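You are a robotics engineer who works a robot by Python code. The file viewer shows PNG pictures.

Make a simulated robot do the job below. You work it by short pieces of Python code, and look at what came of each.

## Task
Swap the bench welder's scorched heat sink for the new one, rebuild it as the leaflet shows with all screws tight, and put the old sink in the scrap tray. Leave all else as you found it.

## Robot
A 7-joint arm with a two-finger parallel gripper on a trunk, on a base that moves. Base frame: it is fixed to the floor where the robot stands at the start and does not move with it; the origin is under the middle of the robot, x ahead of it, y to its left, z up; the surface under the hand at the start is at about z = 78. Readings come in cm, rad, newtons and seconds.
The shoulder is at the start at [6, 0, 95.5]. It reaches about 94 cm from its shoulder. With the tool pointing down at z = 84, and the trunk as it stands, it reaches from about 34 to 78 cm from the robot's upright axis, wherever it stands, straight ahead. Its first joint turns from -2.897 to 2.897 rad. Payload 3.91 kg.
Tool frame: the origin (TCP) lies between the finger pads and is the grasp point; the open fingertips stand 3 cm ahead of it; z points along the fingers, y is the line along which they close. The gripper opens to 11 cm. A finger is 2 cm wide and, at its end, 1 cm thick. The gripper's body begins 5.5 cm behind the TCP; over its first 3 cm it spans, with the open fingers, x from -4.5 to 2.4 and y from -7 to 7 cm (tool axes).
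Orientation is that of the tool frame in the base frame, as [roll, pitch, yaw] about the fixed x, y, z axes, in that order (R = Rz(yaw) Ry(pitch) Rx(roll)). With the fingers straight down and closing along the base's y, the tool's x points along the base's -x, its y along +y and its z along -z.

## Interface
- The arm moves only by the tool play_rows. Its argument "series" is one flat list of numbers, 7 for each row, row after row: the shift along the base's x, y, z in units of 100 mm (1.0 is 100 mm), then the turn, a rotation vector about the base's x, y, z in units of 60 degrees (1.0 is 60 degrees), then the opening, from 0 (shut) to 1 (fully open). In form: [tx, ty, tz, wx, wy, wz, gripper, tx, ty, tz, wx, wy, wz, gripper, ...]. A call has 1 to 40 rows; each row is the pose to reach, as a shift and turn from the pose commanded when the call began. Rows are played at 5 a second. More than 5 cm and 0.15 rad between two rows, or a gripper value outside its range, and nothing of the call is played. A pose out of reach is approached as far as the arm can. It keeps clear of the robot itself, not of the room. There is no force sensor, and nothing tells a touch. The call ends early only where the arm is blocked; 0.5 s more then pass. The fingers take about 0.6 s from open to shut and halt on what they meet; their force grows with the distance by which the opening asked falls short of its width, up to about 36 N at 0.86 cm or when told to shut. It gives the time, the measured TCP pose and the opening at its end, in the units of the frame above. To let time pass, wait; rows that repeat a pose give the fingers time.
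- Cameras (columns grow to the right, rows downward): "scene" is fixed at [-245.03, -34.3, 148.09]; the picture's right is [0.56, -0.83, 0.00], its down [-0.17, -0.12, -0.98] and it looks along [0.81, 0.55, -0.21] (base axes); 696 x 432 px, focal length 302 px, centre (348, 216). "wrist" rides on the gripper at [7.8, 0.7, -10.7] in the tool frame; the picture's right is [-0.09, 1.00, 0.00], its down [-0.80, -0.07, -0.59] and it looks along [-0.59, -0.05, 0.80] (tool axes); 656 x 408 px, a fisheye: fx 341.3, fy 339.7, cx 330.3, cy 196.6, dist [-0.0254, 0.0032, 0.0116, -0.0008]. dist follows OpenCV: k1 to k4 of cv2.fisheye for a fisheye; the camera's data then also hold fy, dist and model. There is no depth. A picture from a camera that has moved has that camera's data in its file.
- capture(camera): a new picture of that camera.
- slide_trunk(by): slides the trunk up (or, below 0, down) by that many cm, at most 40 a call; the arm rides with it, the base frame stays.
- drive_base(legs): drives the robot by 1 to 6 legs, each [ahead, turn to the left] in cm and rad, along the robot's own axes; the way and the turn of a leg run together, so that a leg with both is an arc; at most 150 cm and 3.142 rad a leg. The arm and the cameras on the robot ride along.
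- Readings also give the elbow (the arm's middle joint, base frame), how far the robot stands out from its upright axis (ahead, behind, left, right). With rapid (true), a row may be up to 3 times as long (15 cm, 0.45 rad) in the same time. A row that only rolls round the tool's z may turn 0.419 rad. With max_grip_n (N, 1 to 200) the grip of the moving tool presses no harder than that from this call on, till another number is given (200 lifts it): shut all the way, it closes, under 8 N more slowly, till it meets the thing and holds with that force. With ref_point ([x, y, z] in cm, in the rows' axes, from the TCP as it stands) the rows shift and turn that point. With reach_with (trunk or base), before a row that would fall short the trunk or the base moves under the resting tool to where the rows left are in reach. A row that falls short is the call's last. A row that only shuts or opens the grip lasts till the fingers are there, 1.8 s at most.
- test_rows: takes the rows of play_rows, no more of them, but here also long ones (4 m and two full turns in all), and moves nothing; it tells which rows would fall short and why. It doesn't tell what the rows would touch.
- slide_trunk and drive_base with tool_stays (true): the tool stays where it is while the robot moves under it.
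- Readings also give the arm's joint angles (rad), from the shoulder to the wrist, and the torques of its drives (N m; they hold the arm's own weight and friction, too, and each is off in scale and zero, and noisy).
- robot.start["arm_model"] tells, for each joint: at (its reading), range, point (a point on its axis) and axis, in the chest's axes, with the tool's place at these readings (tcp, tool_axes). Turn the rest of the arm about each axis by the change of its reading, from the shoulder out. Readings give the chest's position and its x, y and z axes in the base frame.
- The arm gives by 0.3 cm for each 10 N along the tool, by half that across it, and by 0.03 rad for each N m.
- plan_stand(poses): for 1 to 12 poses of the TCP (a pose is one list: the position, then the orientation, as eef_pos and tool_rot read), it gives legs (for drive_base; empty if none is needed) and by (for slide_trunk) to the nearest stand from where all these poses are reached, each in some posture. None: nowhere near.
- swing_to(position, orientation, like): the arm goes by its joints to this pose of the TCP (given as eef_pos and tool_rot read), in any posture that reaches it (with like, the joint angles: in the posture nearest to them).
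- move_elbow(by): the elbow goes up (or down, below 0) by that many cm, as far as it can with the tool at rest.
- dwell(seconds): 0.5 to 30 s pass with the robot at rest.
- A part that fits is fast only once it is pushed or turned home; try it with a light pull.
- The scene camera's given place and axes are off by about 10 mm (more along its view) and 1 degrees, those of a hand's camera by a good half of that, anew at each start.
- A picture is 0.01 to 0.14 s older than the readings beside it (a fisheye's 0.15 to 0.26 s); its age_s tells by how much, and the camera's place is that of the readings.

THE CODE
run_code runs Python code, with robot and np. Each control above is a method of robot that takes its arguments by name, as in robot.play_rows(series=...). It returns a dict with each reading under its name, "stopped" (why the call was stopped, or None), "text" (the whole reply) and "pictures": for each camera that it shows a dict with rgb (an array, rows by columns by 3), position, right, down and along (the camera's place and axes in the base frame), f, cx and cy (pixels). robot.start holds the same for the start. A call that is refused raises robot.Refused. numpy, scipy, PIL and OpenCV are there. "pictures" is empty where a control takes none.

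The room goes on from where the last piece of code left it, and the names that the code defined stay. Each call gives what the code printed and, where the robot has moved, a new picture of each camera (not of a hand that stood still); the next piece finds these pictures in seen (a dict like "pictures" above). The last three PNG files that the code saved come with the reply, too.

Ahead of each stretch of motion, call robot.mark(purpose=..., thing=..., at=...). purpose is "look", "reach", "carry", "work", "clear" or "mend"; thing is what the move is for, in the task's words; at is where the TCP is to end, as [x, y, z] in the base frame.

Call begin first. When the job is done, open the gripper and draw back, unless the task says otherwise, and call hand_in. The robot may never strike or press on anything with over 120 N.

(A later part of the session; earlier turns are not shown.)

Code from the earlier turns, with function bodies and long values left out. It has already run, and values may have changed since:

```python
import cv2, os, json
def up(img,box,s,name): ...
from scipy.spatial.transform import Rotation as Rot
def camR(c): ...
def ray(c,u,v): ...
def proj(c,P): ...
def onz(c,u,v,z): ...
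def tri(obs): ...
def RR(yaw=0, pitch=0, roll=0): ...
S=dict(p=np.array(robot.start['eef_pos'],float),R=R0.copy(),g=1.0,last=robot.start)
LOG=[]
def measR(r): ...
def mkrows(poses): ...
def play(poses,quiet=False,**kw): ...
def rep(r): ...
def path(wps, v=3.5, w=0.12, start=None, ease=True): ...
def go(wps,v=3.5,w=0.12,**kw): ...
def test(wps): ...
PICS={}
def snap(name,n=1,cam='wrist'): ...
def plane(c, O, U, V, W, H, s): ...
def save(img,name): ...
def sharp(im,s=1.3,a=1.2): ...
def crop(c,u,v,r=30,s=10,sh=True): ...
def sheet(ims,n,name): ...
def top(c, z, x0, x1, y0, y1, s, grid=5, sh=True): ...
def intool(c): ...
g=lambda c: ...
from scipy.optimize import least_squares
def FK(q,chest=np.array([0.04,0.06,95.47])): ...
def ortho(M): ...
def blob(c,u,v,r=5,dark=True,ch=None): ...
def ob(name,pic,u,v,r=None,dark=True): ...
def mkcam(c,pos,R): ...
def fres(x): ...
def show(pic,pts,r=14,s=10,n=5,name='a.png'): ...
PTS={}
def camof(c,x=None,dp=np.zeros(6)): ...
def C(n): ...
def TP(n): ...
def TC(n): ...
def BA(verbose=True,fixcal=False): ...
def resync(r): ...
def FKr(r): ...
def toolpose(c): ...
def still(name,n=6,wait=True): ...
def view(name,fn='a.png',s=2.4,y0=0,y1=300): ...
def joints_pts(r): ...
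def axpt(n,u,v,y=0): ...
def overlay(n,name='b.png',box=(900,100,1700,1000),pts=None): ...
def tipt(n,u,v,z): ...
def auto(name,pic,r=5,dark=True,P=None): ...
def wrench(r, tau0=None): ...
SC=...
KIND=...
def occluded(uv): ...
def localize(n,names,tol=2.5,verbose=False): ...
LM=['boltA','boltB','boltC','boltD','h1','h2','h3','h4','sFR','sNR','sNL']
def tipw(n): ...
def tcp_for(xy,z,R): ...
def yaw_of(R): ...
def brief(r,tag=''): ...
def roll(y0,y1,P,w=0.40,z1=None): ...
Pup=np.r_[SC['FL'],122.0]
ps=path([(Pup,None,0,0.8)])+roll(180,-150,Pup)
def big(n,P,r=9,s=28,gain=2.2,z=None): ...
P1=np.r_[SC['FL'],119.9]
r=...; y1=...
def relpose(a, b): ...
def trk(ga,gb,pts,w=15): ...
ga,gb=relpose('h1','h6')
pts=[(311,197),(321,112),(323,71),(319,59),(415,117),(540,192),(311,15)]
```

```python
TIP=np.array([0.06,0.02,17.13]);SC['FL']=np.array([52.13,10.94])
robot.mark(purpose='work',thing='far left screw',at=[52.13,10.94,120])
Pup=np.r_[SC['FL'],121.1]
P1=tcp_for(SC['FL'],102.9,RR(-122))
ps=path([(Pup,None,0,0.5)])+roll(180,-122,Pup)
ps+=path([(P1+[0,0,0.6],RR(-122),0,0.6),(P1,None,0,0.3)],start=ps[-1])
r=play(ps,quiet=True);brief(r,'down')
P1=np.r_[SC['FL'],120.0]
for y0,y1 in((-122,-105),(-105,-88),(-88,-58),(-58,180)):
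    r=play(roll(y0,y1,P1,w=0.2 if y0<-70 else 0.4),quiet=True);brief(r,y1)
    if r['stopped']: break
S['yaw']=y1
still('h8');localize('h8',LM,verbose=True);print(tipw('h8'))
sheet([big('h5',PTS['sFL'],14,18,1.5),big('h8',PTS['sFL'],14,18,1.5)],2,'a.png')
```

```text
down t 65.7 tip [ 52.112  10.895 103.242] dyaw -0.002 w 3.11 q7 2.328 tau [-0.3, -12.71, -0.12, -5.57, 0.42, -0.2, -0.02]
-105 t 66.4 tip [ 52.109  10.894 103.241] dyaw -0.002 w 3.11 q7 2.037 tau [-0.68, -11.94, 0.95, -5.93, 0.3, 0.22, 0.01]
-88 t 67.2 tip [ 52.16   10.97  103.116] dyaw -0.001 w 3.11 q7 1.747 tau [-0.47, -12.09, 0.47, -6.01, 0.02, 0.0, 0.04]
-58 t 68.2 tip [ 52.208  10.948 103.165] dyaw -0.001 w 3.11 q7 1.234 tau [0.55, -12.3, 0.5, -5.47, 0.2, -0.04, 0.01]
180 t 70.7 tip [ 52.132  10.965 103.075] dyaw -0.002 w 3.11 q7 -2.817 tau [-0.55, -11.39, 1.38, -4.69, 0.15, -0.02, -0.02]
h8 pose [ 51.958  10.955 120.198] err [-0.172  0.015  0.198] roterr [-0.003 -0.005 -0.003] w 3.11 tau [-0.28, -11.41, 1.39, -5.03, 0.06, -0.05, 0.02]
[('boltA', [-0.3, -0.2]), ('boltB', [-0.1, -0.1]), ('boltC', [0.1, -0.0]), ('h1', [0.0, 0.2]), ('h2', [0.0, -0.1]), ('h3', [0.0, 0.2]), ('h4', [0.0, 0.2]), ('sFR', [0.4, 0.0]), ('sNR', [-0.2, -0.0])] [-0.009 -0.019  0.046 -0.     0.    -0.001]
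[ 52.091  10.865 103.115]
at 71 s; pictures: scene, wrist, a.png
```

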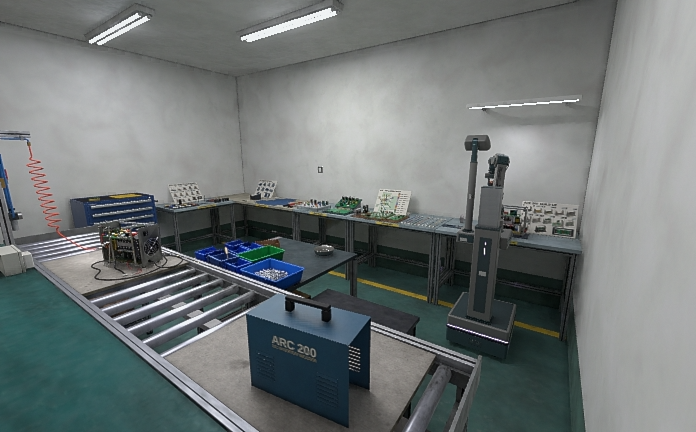

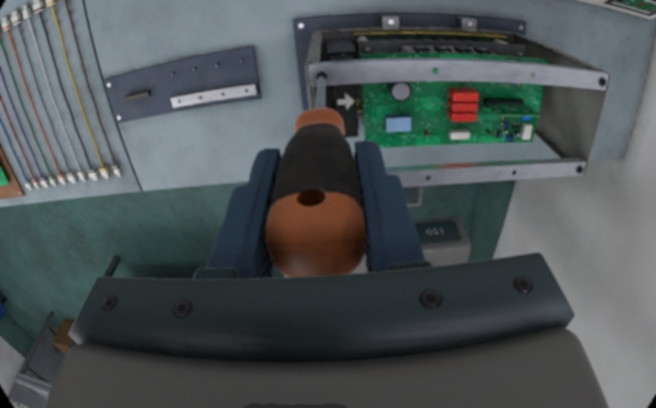

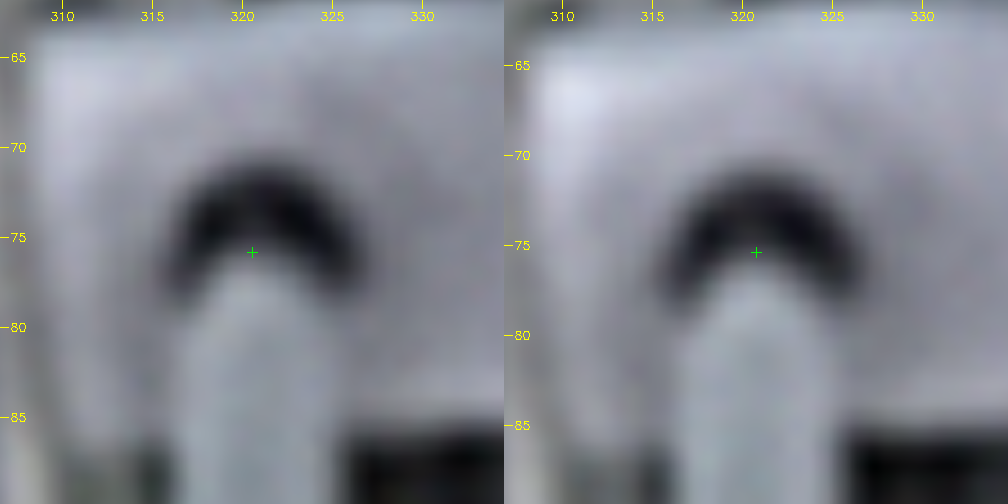

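```python
def topedge(c):
    # row of the upper edge of the dark head, in the column under the tip
    G=c['rgb'].astype(float).mean(2)[60:80,319:324].mean(1)
    i=np.argmin(G[4:])+4;lo=G[i];j=i
    hi=G[max(0,i-8):i].max()
    while j>0 and G[j]<(lo+hi)/2: j-=1
    return 60+j+(G[j]-(lo+hi)/2)/(G[j]-G[j+1]+1e-9),lo,hi
def tipz(r):
    P,R=FKr(r);P=(P+r['eef_pos'])/2;return (P+R@TIP)
def back(xy,zup,y0,y1):
    Pup=np.r_[xy,zup+TIP[2]]
    ps=path([(Pup,None,0,0.6)])+roll(y0,y1,Pup)
    ps[-1]=(tcp_for(xy,zup,ps[-1][1]),ps[-1][1],0)
    r=play(ps,quiet=True);S['yaw']=y1;return r
def fwd(xy,zdn,y0,y1,dz=0.05):
    R=RR(y0);P1=tcp_for(xy,zdn,R);sg=np.sign(y1-y0)
    ps=path([(P1+[0,0,0.45],R,0,1.0),(P1,None,0,0.45)])
    Pc=np.r_[xy,zdn+TIP[2]]
    ps+=roll(y0,y0+sg*20,Pc,w=0.2)+roll(y0+sg*20,y1,Pc,z1=Pc[2]+dz)
    r=play(ps,quiet=True);S['yaw']=y1;return r
def lifted_pic(name):
    c=snap(name,3);c['fk']=FKr(S['last']);c['pose']=toolpose(c);return c
zs=103.11;ims=[]
for k in range(3):
    r=back(SC['FL'],zs+1.1,S['yaw'],-97)
    c=lifted_pic('u');te=topedge(c);ims.append(crop(c,321,74,14,12));print('edge',np.round(te,1),'hole',blob(c,311,198,16))
    if r['stopped'] or te[0]>69.3: break
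    r=fwd(SC['FL'],zs-0.2,-97,180);brief(r,'end')
    if r['stopped']: break
    zs=max(zs,tipz(r)[2])
sheet(ims,3,'a.png')
```

```text
edge [ 68.5  54.1 208.5] hole (np.float64(304.56), np.float64(193.21))
end t 78.6 tip [ 52.239  10.937 103.361] dyaw -0.003 w 3.11 q7 -2.824 tau [0.37, -12.4, 1.16, -5.38, 0.11, -0.31, -0.02]
edge [ 69.2  55.1 214.3] hole (np.float64(304.69), np.float64(192.72))
end t 86.0 tip [ 51.977  10.887 103.311] dyaw -0.002 w 3.11 q7 -2.826 tau [0.72, -13.57, 0.84, -7.55, 0.07, 0.05, -0.05]
edge [ 67.6  63.  192.9] hole (np.float64(305.19), np.float64(192.8))
end t 93.5 tip [ 52.23   11.195 103.711] dyaw 0.004 w 3.11 q7 -2.826 tau [0.28, -9.72, 0.83, -4.22, -0.25, 0.25, -0.02]
at 93 s; pictures: scene, wrist, a.png
```

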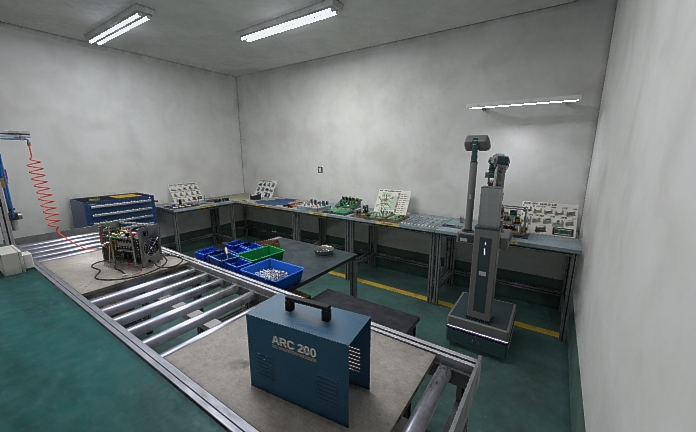

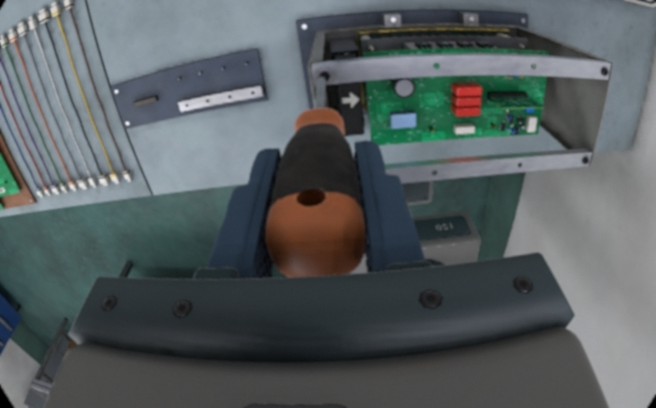

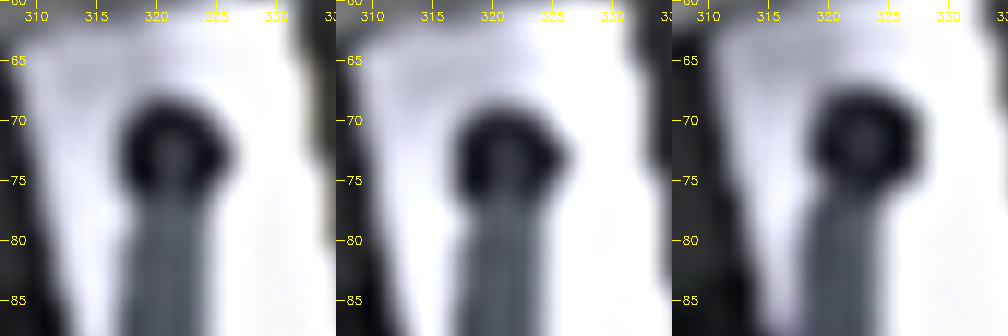

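```python
still('h9');localize('h9',LM,verbose=True);print(tipw('h9'))
sheet([big('h8',PTS['sFL'],14,18,1.5),big('h9',PTS['sFL'],14,18,1.5)],2,'a.png')
for l in LOG[-8:]:
    P,R=FKr(l);print(l['clock'],P,l['eef_pos'],Rot.from_matrix(R@RR(yaw_of(R)).T).as_rotvec(),l['joint angles'],l['chest position'])
```

```text
h9 pose [ 52.047  11.022 120.812] err [-0.083  0.082  0.471] roterr [ 0.007 -0.004  0.005] w 3.11 tau [0.43, -10.07, 0.59, -4.27, -0.18, 0.12, -0.04]
[('boltA', [-0.1, -0.2]), ('boltB', [-0.0, -0.1]), ('boltC', [0.1, 0.1]), ('h1', [0.2, 0.1]), ('h2', [0.0, 0.1]), ('h3', [-0.0, 0.0]), ('h4', [0.2, -0.0]), ('sFR', [0.1, -0.0]), ('sNR', [-0.5, -0.1])] [ 0.006 -0.014 -0.037 -0.001 -0.001 -0.001]
[ 52.184  11.096 103.646]
68.2 [ 52.056  10.924 120.229] [52.13, 10.98, 120.36] [-0.004 -0.008  0.   ] [-0.288, 0.223, -0.068, 1.484, 0.01, 1.429, 1.234] [-0.07, 0.1, 105.46]
70.7 [ 51.986  11.057 120.18 ] [52.06, 10.91, 120.23] [ 0.    -0.003  0.   ] [0.108, 0.241, 0.428, 1.484, -0.101, 1.436, -2.817] [-0.06, 0.07, 105.46]
75.0 [ 52.177  11.044 121.365] [52.12, 10.81, 121.49] [-0.001  0.    -0.   ] [-0.335, 0.23, -0.127, 1.443, 0.028, 1.471, 1.895] [-0.02, 0.09, 105.46]
78.6 [ 52.15   11.002 120.521] [52.32, 10.98, 120.46] [-0.002  0.003  0.   ] [0.075, 0.246, 0.389, 1.466, -0.094, 1.452, -2.824] [-0.06, 0.01, 105.54]
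82.3 [ 51.902  10.893 121.668] [52.18, 10.9, 121.61] [0.002 0.003 0.   ] [-0.356, 0.229, -0.157, 1.438, 0.038, 1.48, 1.892] [-0.21, 0.03, 105.51]
86.0 [ 51.889  10.864 120.472] [52.08, 10.87, 120.41] [ 0.002  0.004 -0.   ] [0.099, 0.244, 0.412, 1.471, -0.094, 1.45, -2.826] [-0.24, 0.03, 105.51]
89.8 [ 51.757  10.789 121.703] [52.1, 10.76, 121.63] [0.001 0.004 0.   ] [-0.34, 0.225, -0.138, 1.442, 0.033, 1.48, 1.892] [-0.23, 0.02, 105.51]
93.5 [ 52.105  11.143 120.81 ] [52.05, 11.04, 120.87] [ 0.007 -0.005  0.   ] [0.115, 0.241, 0.435, 1.466, -0.096, 1.45, -2.826] [-0.01, 0.11, 105.43]
at 94 s; pictures: scene, wrist, a.png
```

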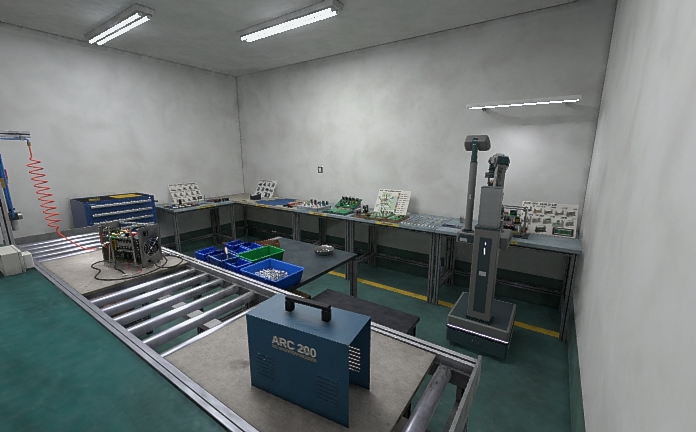

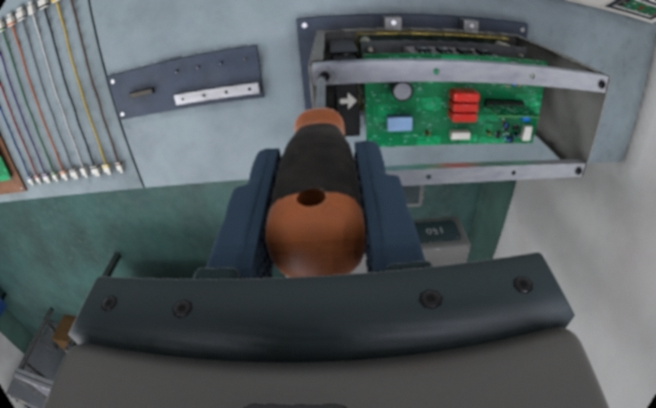

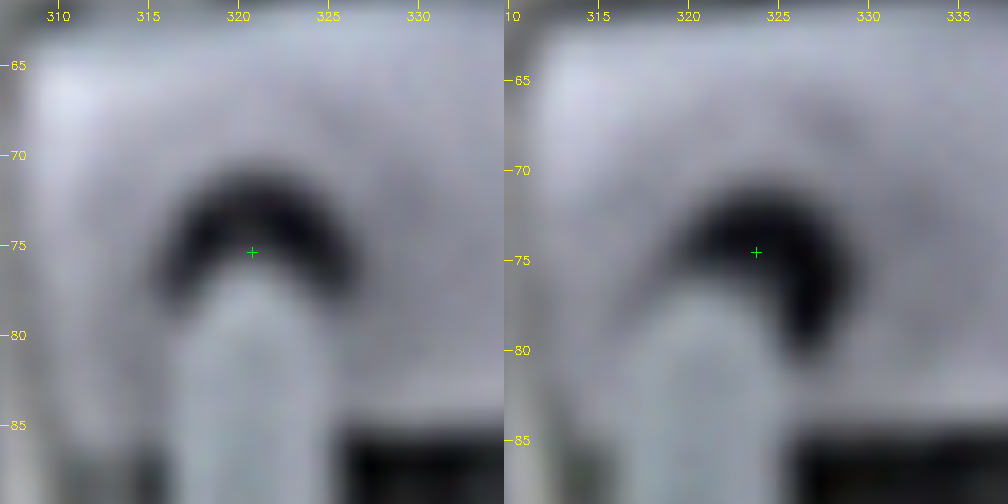

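```python
from scipy.ndimage import map_coordinates
def ring(c,u0=321.,v0=74.5,amax=100,rfix=None,dbg=False):
    G=c['rgb'].astype(float).mean(2);Gl=(G/255)**1.0
    # coarse: darkest disc
    best=None
    an=np.radians(np.linspace(-amax,amax,21))
    for du in np.arange(-5,5.1,.5):
        for dv in np.arange(-6,5.1,.5):
            u,v=u0+du,v0+dv
            a=map_coordinates(G,[v-3.3*np.cos(an),u+3.3*np.sin(an)],order=1).mean();b=map_coordinates(G,[v-6.5*np.cos(an),u+6.5*np.sin(an)],order=1).mean()
            if best is None or b-a>best[0]: best=(b-a,u,v)
    u,v=best[1:];rr=np.arange(2.5,8,.1)
    for it in range(3):
        E=[]
        for a in an:
            pr=map_coordinates(G,[v-rr*np.cos(a),u+rr*np.sin(a)],order=3,prefilter=False)
            gr=np.gradient(pr);k=np.argmax(gr[5:-8])+5;wv=np.clip(gr[max(0,k-12):k+13]-0.5*gr[k],0,None);r_=(wv*rr[max(0,k-12):k+13]).sum()/max(wv.sum(),1e-9)
            E.append((u+r_*np.sin(a),v-r_*np.cos(a)))
        E=np.array(E)
        s=least_squares(lambda x:np.r_[np.hypot(*(E-x[:2]).T)-x[2],(x[2]-(rfix or 5.0))*1.5],[u,v,5],loss='soft_l1',f_scale=0.3);u,v,r_=s.x
    return np.array([u,v,r_,np.abs(s.fun).mean(),best[0]])
for n in('h1','h2','h3','h4','h5','h6','h7','h8','h9','u'):
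    print(n,ring(PICS[n]),proj(C(n),PTS['sFL']),tipw(n))
```

```text
h1 [323.423  72.48    4.64    0.11   58.582] [323.218  72.125] [ 52.238  11.093 104.89 ]
h2 [320.406  75.05    4.909   0.105  60.944] [319.715  74.593] [ 52.289  10.803 103.764]
h3 [321.137  76.054   5.306   0.126  56.938] [320.951  75.219] [ 52.119  10.851 103.075]
h4 [321.398  75.919   4.767   0.079 153.139] [322.269  75.802] [ 52.152  10.892 102.96 ]
h5 [321.102  76.535   5.424   0.166  50.938] [320.522  75.784] [ 52.101  10.846 103.017]
h6 [322.389  71.217   4.481   0.087  54.984] [322.291  70.871] [ 52.151  10.972 104.807]
h7 [321.082  76.508   5.372   0.161  51.787] [320.729  75.33 ] [ 52.08   10.864 103.078]
h8 [321.046  76.741   5.56    0.166  51.819] [320.754  75.349] [ 52.091  10.865 103.115]
h9 [323.82   76.268   5.088   0.273  49.016] [323.737  74.531] [ 52.184  11.096 103.646]
u [323.111  72.105   4.727   0.052 140.633] [324.411  69.814] [ 51.927  10.819 104.502]
at 94 s; pictures: none, as the robot has not moved
```

```python
REF=np.array([321.15,76.0])
def head_off(n,h):
    # where the head lies from the tip, in base xy, with the tip h over its seated depth
    f=ring(PICS[n],REF[0],REF[1]-3.2*h);uv=np.array([f[0],f[1]-f[2]+4.9*(27.4/(27.4+h))])
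    d=tipt(n,*uv,TIP[2]+h)-tipt(n,*REF,TIP[2]);P,R=TP(n)
    return (R@d)[:2]*1.0,uv,f
def hover(name,zs):
    S['last']=robot.dwell(seconds=0.5);c=lifted_pic(name);h=tipw(name)[2]-zs
    d,uv,f=head_off(name,h);return d,uv,f,h
def fwd2(d,zdn,y0,y1,dz=0.06,xy=None):
    P0=S['p']+np.r_[d,0];P1=P0.copy();P1[2]=zdn+TIP[2];R=RR(y0);sg=np.sign(y1-y0)
    ps=path([((P0+P1)/2+[0,0,0.1],R,0,1.0),(P1,None,0,0.4)])
    ps+=roll(y0,y0+sg*20,P1,w=0.2)
    rest=roll(y0+sg*20,y1,P1,z1=P1[2]+dz)
    if xy is not None:
        for i,(P,R_,g_) in enumerate(rest):
            s_=min(1,(i+1)/4);P[:2]=P[:2]*(1-s_)+np.array(xy)*s_
    r=play(ps+rest,quiet=True);S['yaw']=y1;return r
def strokes(key,zs,n,lift=0.9):
    ims=[];xy=SC[key]
    for k in range(n):
        r=back(xy,zs+lift,S['yaw'],-97)
        if r['stopped']: break
        d,uv,f,h=hover('u',zs);ims.append(crop(PICS['u'],321,74,14,12));print('hover h %.2f'%h,'uv',uv,'d',d,'fit',f[2:])
        if np.linalg.norm(d)>0.4 or (abs(uv[1]-REF[1])<0.7 and abs(uv[0]-REF[0])<0.7): print('check');break
        r=fwd2(d,zs-0.2,-97,180,xy=xy);brief(r,'end')
        if r['stopped']: break
        z=tipz(r)[2]
        if z>zs+0.3: print('high');break
        zs=0.5*(zs+0.08)+0.5*z
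    sheet(ims,min(4,len(ims)),'a.png');return zs
robot.mark(purpose='work',thing='far left screw',at=[52.13,10.94,120.4])
zs=strokes('FL',103.36,3,lift=1.0);print(zs)
```

```text
hover h 1.01 uv [323.341  72.862] d [ 0.164 -0.033] fit [  4.534   0.078 136.133]
end t 101.9 tip [ 52.08   10.916 103.362] dyaw 0.003 w 3.11 q7 -2.817 tau [0.32, -12.03, 1.44, -5.36, 0.17, -0.29, -0.02]
hover h 0.96 uv [322.675  74.192] d [ 0.09  -0.124] fit [  4.627   0.084 134.706]
end t 109.6 tip [ 52.165  10.878 103.139] dyaw 0.002 w 0.0 q7 -2.817 tau [-0.08, -14.23, 1.45, -7.25, 0.01, -0.09, 0.03]
hover h 0.94 uv [322.481  73.655] d [ 0.089 -0.07 ] fit [  4.56    0.089 125.002]
end t 117.4 tip [ 52.148  10.957 103.147] dyaw 0.002 w 0.0 q7 -2.815 tau [-0.3, -14.08, 1.52, -7.03, -0.05, -0.07, 0.05]
103.2684564994091
at 117 s; pictures: scene, wrist, a.png
```

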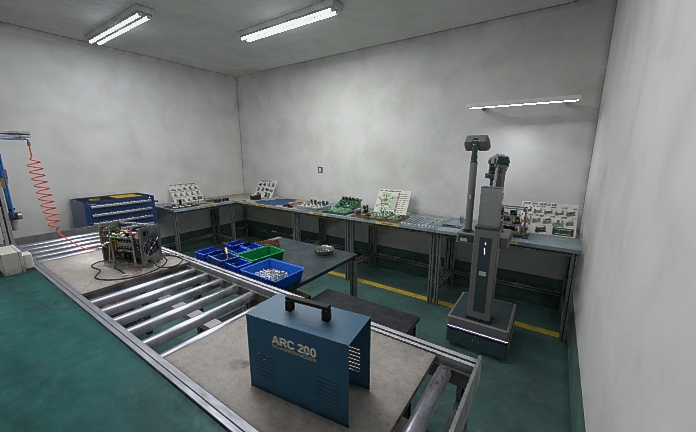

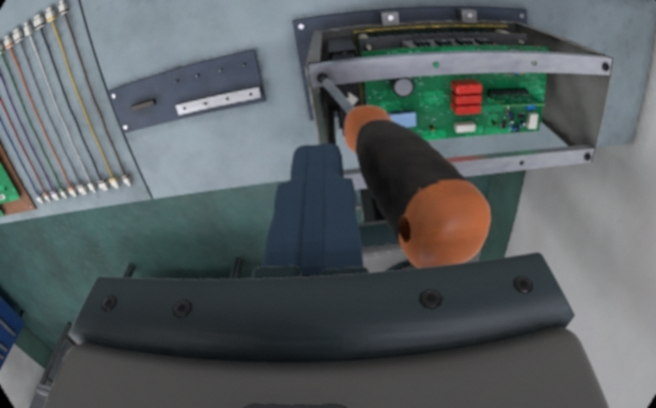

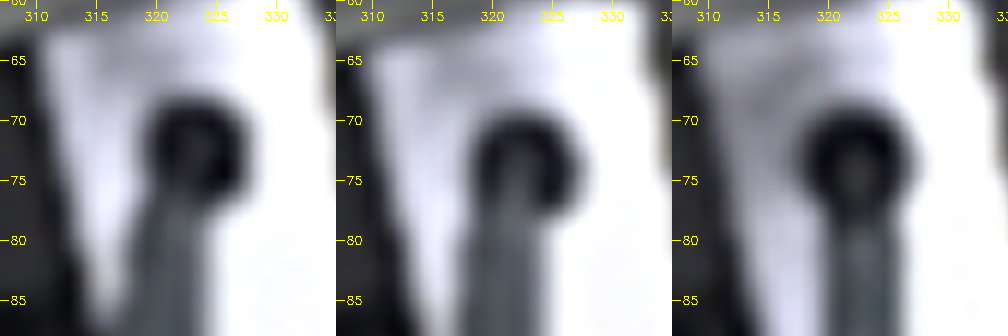

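```python
u_last=PICS['u'];PICS['u3']=u_last
still('m1',8);localize('m1',LM,verbose=True)
up(sharp(PICS['m1']['rgb']),(250,30,520,290),4.5,'a.png')
up(sharp(u_last['rgb']),(200,30,470,290),4.5,'b.png')
sc=snap('sc1',6,'scene');up(sharp(sc['rgb']),(480,150,540,240),12,'c.png')
for l in LOG[-7:]: print(l['clock'],l['eef_pos'],l['gripper_width'],l['joint torques'],l['stopped'])
```

```text
m1 pose [ 52.045  10.97  120.286] err [-0.085  0.03  -0.014] roterr [-0.     0.    -0.002] w 0.0 tau [-0.02, -14.55, 1.42, -7.19, -0.03, -0.01, 0.03]
[('boltA', [-0.1, -0.2]), ('boltB', [0.1, -0.0]), ('boltC', [0.1, -0.1]), ('h1', [0.0, 0.3]), ('h2', [-0.0, -0.1]), ('h3', [-0.0, 0.1]), ('h4', [0.2, 0.1]), ('sFR', [0.1, -0.2]), ('sNR', [-0.4, -0.2])] [ 0.024 -0.012 -0.042 -0.    -0.001  0.001]
93.5 [52.05, 11.04, 120.87] 3.11 [0.28, -9.72, 0.83, -4.22, -0.25, 0.25, -0.02] None
97.5 [52.06, 10.94, 121.46] 3.11 [-0.08, -15.37, 0.3, -7.27, 0.01, 0.03, 0.04] None
101.9 [52.13, 10.99, 120.55] 3.11 [0.32, -12.03, 1.44, -5.36, 0.17, -0.29, -0.02] None
105.4 [52.09, 11.01, 121.54] 3.11 [0.02, -15.0, 0.24, -7.51, 0.0, -0.09, 0.01] None
109.6 [52.23, 10.97, 120.26] 0.0 [-0.08, -14.23, 1.45, -7.25, 0.01, -0.09, 0.03] None
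113.1 [52.03, 10.87, 121.42] 0.0 [0.77, -15.48, 0.08, -7.21, 0.03, -0.05, -0.01] None
117.4 [52.22, 10.91, 120.32] 0.0 [-0.3, -14.08, 1.52, -7.03, -0.05, -0.07, 0.05] None
at 118 s; pictures: scene, wrist, a.png, b.png, c.png
```

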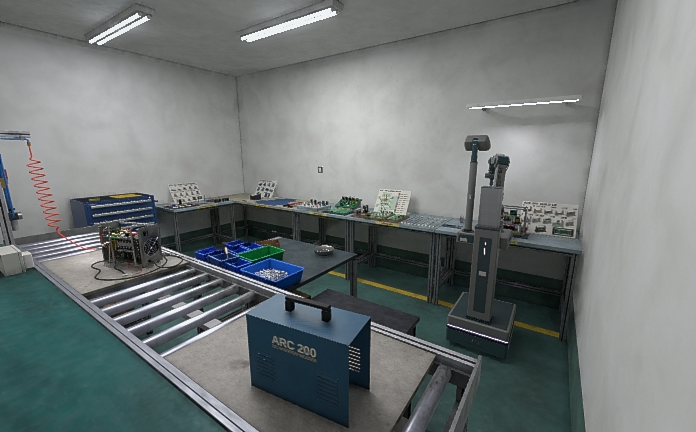

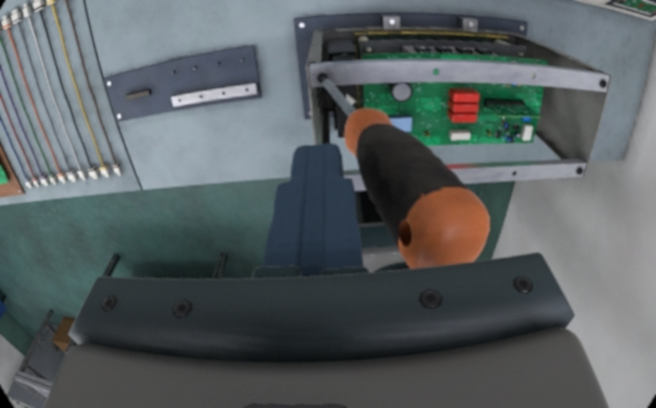

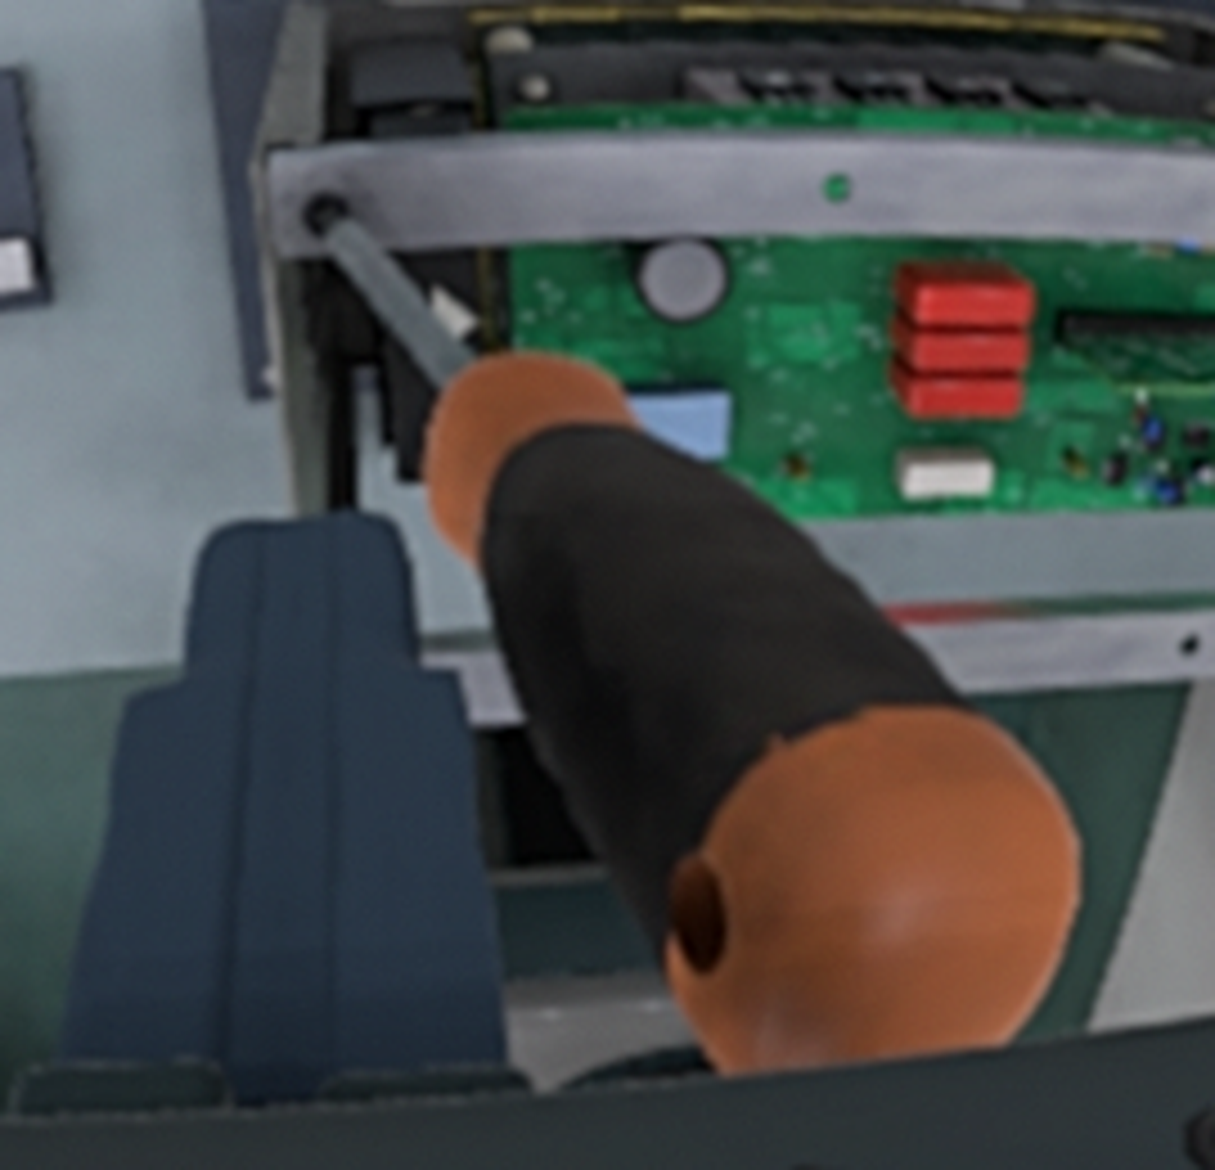

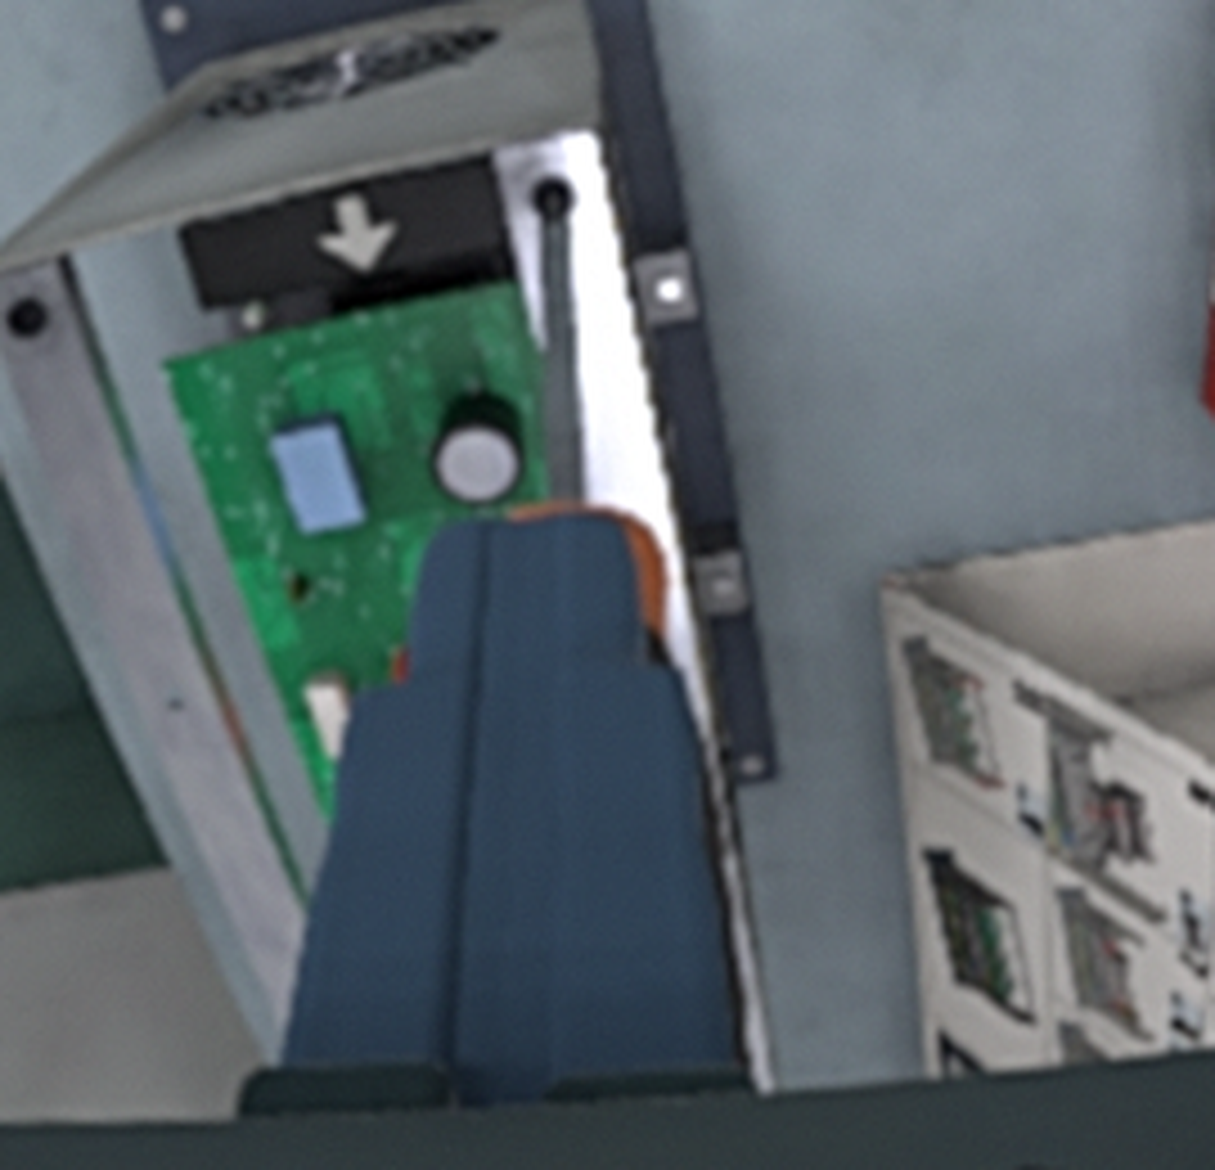

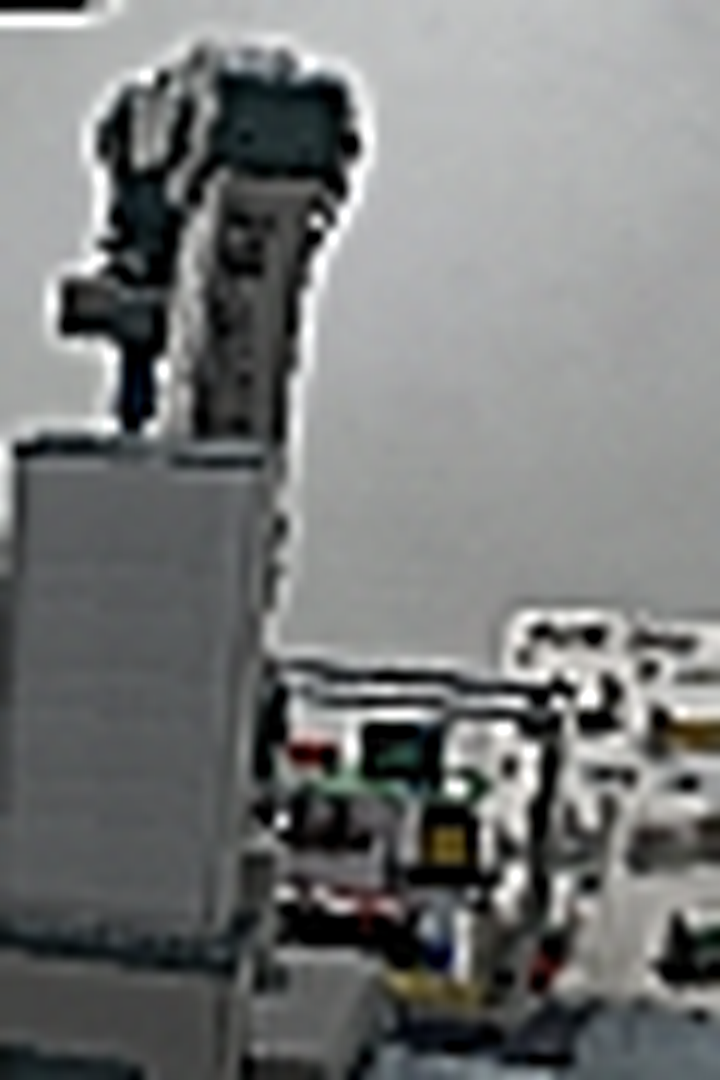

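```python
localize('u3',LM+['rFa'],verbose=True)
def orange(c):
    im=c['rgb'].astype(float);return (im[...,0]-im[...,2])/(im.sum(2)+30)
# butt outline in m1
O=orange(PICS['m1']);m=(O>0.12).astype(np.uint8);m[:180]=0;m[:,:380]=0;m[:,500:]=0
cn=max(cv2.findContours(m,cv2.RETR_EXTERNAL,cv2.CHAIN_APPROX_NONE)[0],key=len)[:,0,:]
print(cn.min(0),cn.max(0),cv2.minEnclosingCircle(cn))
# the same in the centred grip, for the size
O2=orange(PICS['h5']);m2=(O2>0.1).astype(np.uint8);m2[:180]=0;m2[:,:250]=0;m2[:,380:]=0
cn2=max(cv2.findContours(m2,cv2.RETR_EXTERNAL,cv2.CHAIN_APPROX_NONE)[0],key=len)[:,0,:];print(cn2.min(0),cn2.max(0),cv2.minEnclosingCircle(cn2))
t=TC('h5');(u,v),rad=cv2.minEnclosingCircle(cn2);print(tipt('h5',u,v,-2.0),tipt('h5',u,v,-1.5))
(u,v),rad=cv2.minEnclosingCircle(cn)
c=C('m1');d=ray(c,u,v);T0=np.array([52.13,10.94,103.33])
for L_ in(18.7,19.0,19.3):
    b=(c['position']-T0)@d;s_=-b-np.sqrt(b*b-(np.sum((c['position']-T0)**2)-L_**2));A=c['position']+s_*d;print(L_,s_,A,np.degrees(np.arccos((A-T0)[2]/L_)))
show(None,[('m1',324,78),('m1',350,108),('m1',405,233),('u3',322,76),('u3',325,135)],r=16,s=14,n=3)
```

```text
[('boltC', [0.2, 0.0]), ('boltD', [0.2, -0.0]), ('sNL', [-0.1, -0.2])] [ 0.025  0.026 -0.009  0.    -0.002 -0.   ]
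[397 186] [489 268] ((441.7441101074219, 230.8800811767578), 49.42997741699219)
[265 188] [365 276] ((315.6230773925781, 232.07681274414062), 52.195613861083984)
[ 0.29  -0.006 -2.   ] [-0.157 -0.063 -1.5  ]
18.7 13.026878398788712 [ 51.203   6.368 121.439] 14.447148130759965
19.0 12.513775265167649 [ 51.541   6.511 121.797] 13.600572226977178
19.3 12.015377027703106 [ 51.869   6.651 122.145] 12.865510828291429
at 118 s; pictures: a.png
```

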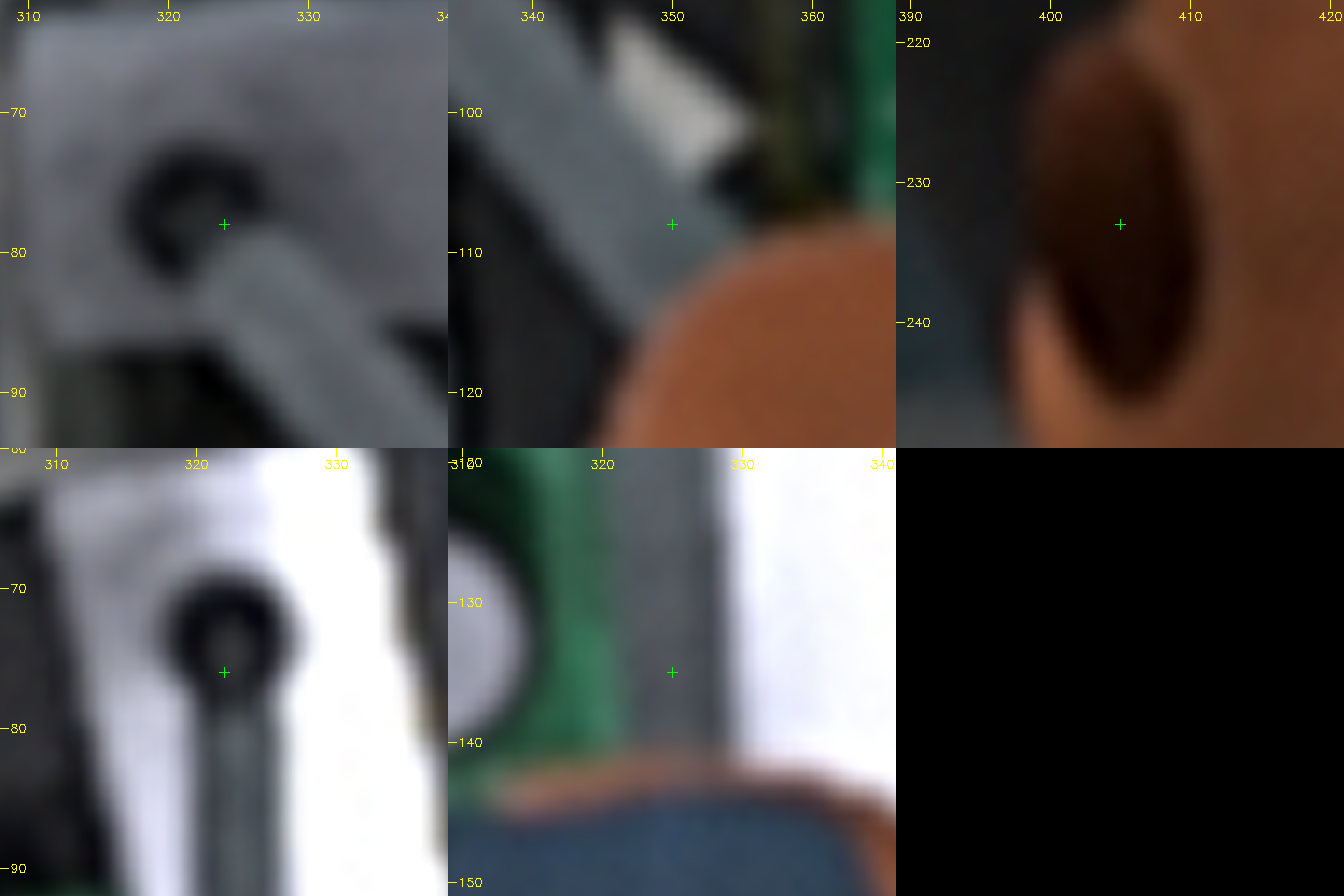

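```python
c3=C('u3');n3=np.cross(ray(c3,322.7,80),ray(c3,325.2,138));n3/=np.linalg.norm(n3)
n1=np.cross(ray(c,325.3,82),ray(c,441.7,230.9));n1/=np.linalg.norm(n1)
ax=np.cross(n1,n3);ax/=np.linalg.norm(ax)*np.sign(ax[2]);print('axis',ax,np.degrees(np.arccos(ax[2])))
s_=((c3['position']-c['position'])@n3)/(d@n3);A=c['position']+s_*d;print('dome',A,s_,np.linalg.norm(A-T0))
print('head',tri([(c,322,77.3),(c3,322.3,73.5)]))
ax=(A-T0)/np.linalg.norm(A-T0);print(ax)
dh=ray(c,404.6,232.5)
for s_ in np.arange(10.5,13.5,0.25):
    H=c['position']+s_*dh-T0;al=H@ax;pr=H-al*ax;print(s_,round(al,2),round(np.linalg.norm(pr),2),round(np.degrees(np.arctan2(pr[1]/np.cos(.24),pr[0])),1))
```

```text
axis [-0.022 -0.23   0.973] 13.366631962115553
dome [ 51.679   6.57  121.943] 12.304629677218337 19.1248821133569
head (array([ 52.089,  10.918, 103.306]), [array([0.1, 0.1]), array([ 0.1, -0.1])])
[-0.024 -0.229  0.973]
10.5 19.74 2.1 59.6
10.75 19.58 1.95 62.7
11.0 19.41 1.8 66.4
11.25 19.25 1.66 70.7
11.5 19.09 1.53 75.7
11.75 18.93 1.41 81.7
12.0 18.77 1.31 88.5
12.25 18.61 1.24 96.4
12.5 18.45 1.19 105.0
12.75 18.28 1.17 114.2
13.0 18.12 1.18 123.5
13.25 17.96 1.22 132.4
at 118 s; pictures: none, as the robot has not moved
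```

```python
def tiltR(ax):
    v=np.cross([0,0,1],ax);return Rot.from_rotvec(v/np.linalg.norm(v)*np.arcsin(np.linalg.norm(v))).as_matrix()
Rt=tiltR(ax);Rm=Rt@RR(74);Pg=A-1.75*ax
print(Pg)
robot.mark(purpose='mend',thing='screwdriver',at=list(map(float,Pg)))
Pu=np.array([52.13,10.94,128.2])
ps=path([(Pu,None,0,2.5)]);S['g']=0
rl=roll(180,95,Pu);ps+=[(P,R,0.5*(i+1)/len(rl)) for i,(P,R,g_) in enumerate(rl)]
ps+=path([(Pg+8.2*ax,Rm,0.52,2.0),(Pg+2.5*ax,Rm,0.52,1.5)],w=0.13,start=ps[-1])
play(ps)
still('m2');localize('m2',LM,verbose=True);overlay('m2')
```

```text
[ 51.72   6.97 120.24]
t 121.4 pos [51.34, 6.54, 122.75] err [-0.321  0.142  0.077] roterr [-0.     0.     0.003] w 5.69 
 q [0.12, 0.166, 0.187, 1.508, 0.199, 1.436, -1.253] tau [-0.06, -13.48, 0.79, -7.65, 0.22, -0.02, 0.06]
m2 pose [ 51.449   6.451 122.712] err [-0.212  0.053  0.038] roterr [-0.002  0.001  0.003] w 5.69 tau [0.42, -13.2, 0.72, -7.42, 0.25, 0.08, -0.01]
[('h1', [1.5, -1.0]), ('h2', [-0.3, 0.1]), ('h3', [0.0, 0.1]), ('h4', [0.0, -0.0]), ('sNL', [-0.3, 0.7])] [ 0.027  0.047  0.005  0.     0.001 -0.   ]
at 122 s; pictures: scene, wrist, b.png
```

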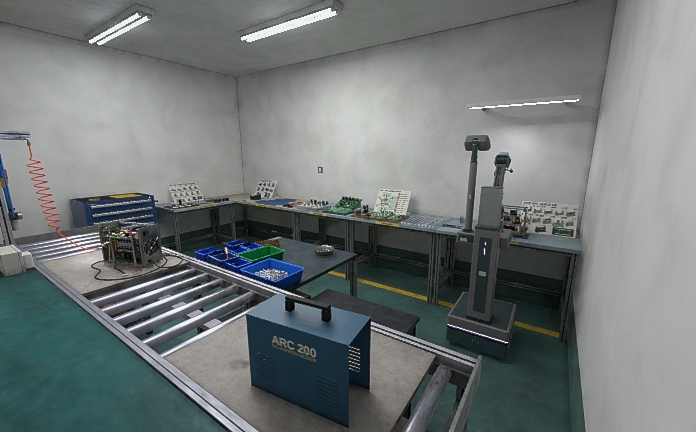

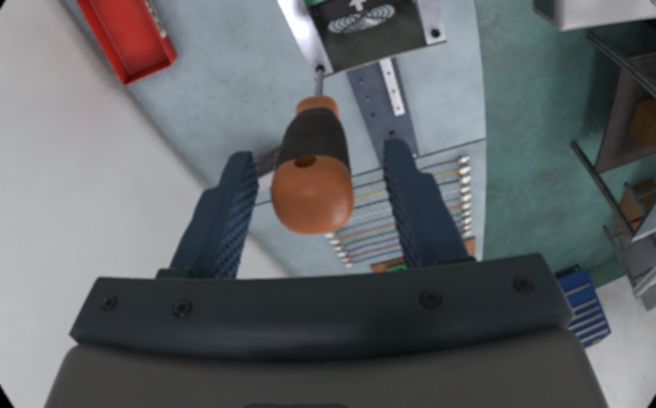

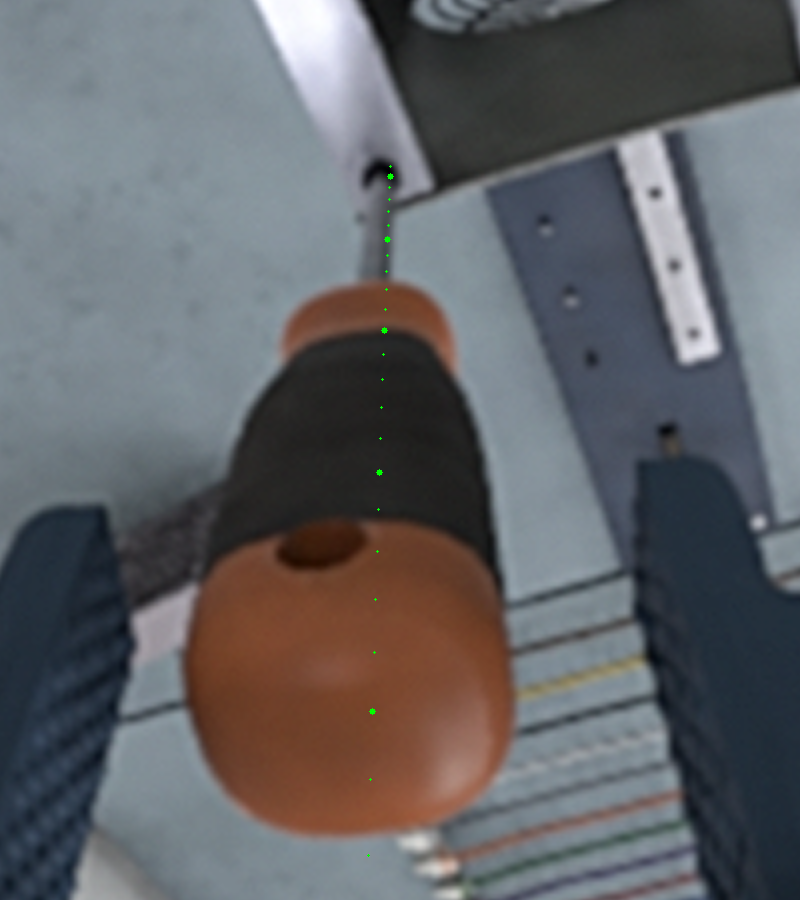

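```python
def dome(n,box=(140,260,250,390)):
    O=orange(PICS[n]);m=np.zeros(O.shape,np.uint8);m[box[0]:box[1],box[2]:box[3]]=(O>0.11)[box[0]:box[1],box[2]:box[3]]
    cn=max(cv2.findContours(m,cv2.RETR_EXTERNAL,cv2.CHAIN_APPROX_NONE)[0],key=len)[:,0,:];return cv2.minEnclosingCircle(cn)
(u2,v2),r2=dome('m2');print(u2,v2,r2)
A2,e=tri([(C('m1'),441.7,230.9),(C('m2'),u2,v2)]);print(A2,e,np.linalg.norm(A2-T0))
P,R=TP('m2');print('in tool',R.T@(A2-P),R.T@(T0-P))
```

```text
312.81298828125 191.87786865234375 43.82351303100586
[ 51.704   6.601 121.994] [array([-0.3,  0.5]), array([-0.4, -0.2])] 19.166183420813912
in tool [ 0.004 -0.223  0.733] [ 0.016 -0.237 19.899]
at 122 s; pictures: none, as the robot has not moved
```

```python
Rm=Rt@RR(79)
P1=S['p']+R@np.array([0,-0.2,2.45])
go([(P1,Rm,0.42,0.9)])
play([(P1,Rm,0.0)],max_grip_n=15)
still('m3');localize('m3',LM,verbose=True);overlay('m3');print(dome('m3',(160,276,250,390)))
```

```text
t 122.9 pos [51.91, 6.67, 120.18] err [ 0.004 -0.231 -0.1  ] roterr [ 0.003 -0.002  0.001] w 4.6 
 q [0.124, 0.176, 0.197, 1.566, 0.201, 1.365, -1.347] tau [-0.5, -14.05, 1.01, -7.32, 0.17, -0.09, -0.05]
t 124.0 pos [51.91, 6.71, 120.17] err [ 0.004 -0.191 -0.11 ] roterr [ 0.003 -0.002  0.001] w 3.17 
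 q [0.122, 0.176, 0.197, 1.566, 0.201, 1.365, -1.346] tau [-0.22, -13.06, 0.79, -7.4, 0.27, 0.0, 0.02]
m3 pose [ 51.816   6.779 120.15 ] err [-0.09  -0.122 -0.13 ] roterr [ 0.002 -0.001  0.001] w 3.17 tau [-0.03, -13.32, 0.7, -7.25, 0.29, -0.01, 0.01]
[('h2', [-0.1, -0.2]), ('h3', [0.0, -0.2]), ('h4', [0.3, -0.1]), ('sNL', [-0.1, 0.9])] [ 0.007  0.079  0.018 -0.     0.001 -0.   ]
((315.6483459472656, 238.8515625), 51.592525482177734)
at 125 s; pictures: scene, wrist, b.png
```

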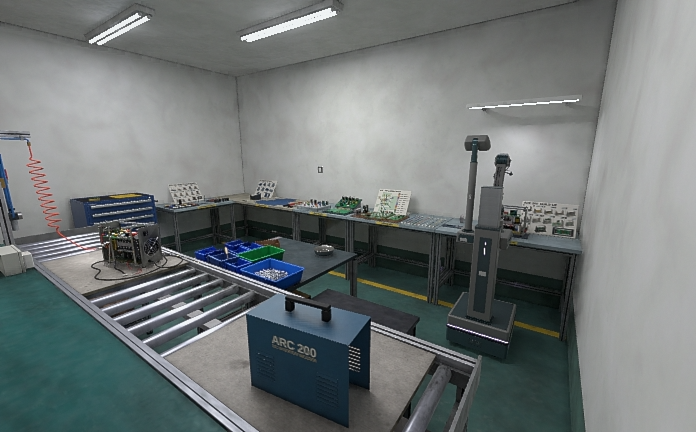

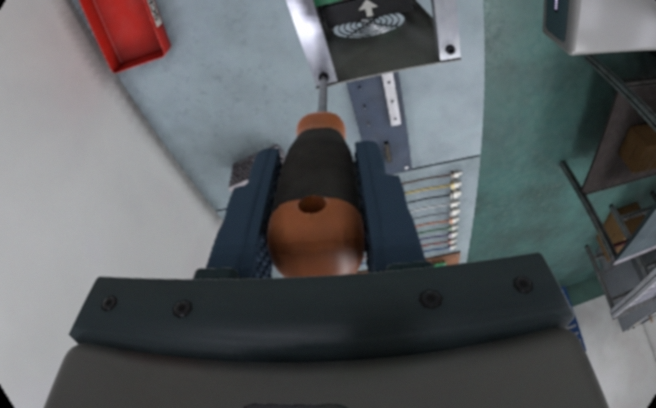

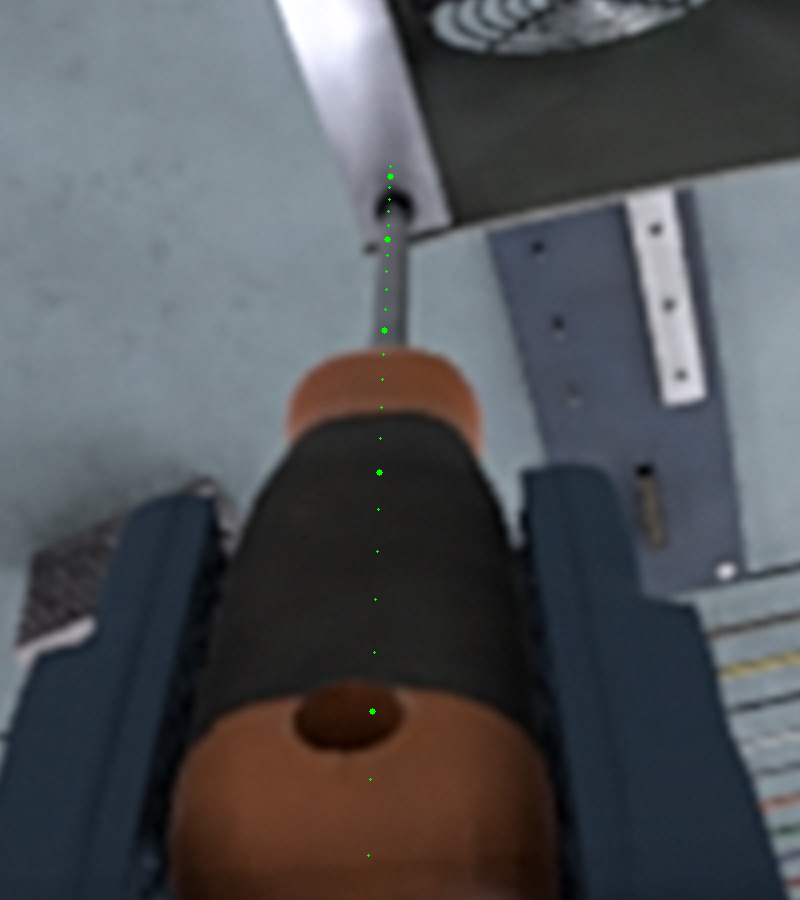

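```python
robot.mark(purpose='mend',thing='screwdriver',at=[52.1,10.9,122.5])
Lq=17.3;Tc=S['p']+S['R']@np.array([0,0,Lq]);print(Tc)
ps=[]
rv=Rot.from_matrix(Rt).as_rotvec()
for i in range(1,7):
    Ri=Rot.from_rotvec(rv*(1-i/6)).as_matrix()@RR(79);Ti=Tc+(np.r_[SC['FL'],Tc[2]+0.1]-Tc)*i/6
    ps.append((Ti-Ri@np.array([0,0,Lq]),Ri,0))
r=play(ps,max_grip_n=200);S['yaw']=79
still('m4');localize('m4',LM,verbose=True);overlay('m4')
sheet([big('m3',PTS['sFL'],14,18,1.3),big('m4',PTS['sFL'],14,18,1.3)],2,'a.png')
```

```text
[ 52.315  10.855 103.442]
t 126.2 pos [52.1, 10.85, 120.65] err [-0.03  -0.09  -0.192] roterr [-0.004 -0.006  0.003] w 3.13 
 q [-0.045, 0.229, 0.237, 1.464, -0.061, 1.45, -1.098] tau [-0.63, -14.82, 1.54, -7.02, 0.45, -0.04, 0.04]
m4 pose [ 52.088  10.924 120.73 ] err [-0.042 -0.016 -0.113] roterr [-0.006 -0.005  0.002] w 3.13 tau [-0.64, -14.17, 1.73, -7.13, 0.62, 0.09, 0.02]
[('h1', [-0.1, -0.0]), ('h2', [0.1, -0.2]), ('sNL', [0.0, 0.4])] [-0.003  0.052  0.007  0.     0.    -0.   ]
at 127 s; pictures: scene, wrist, b.png, a.png
```

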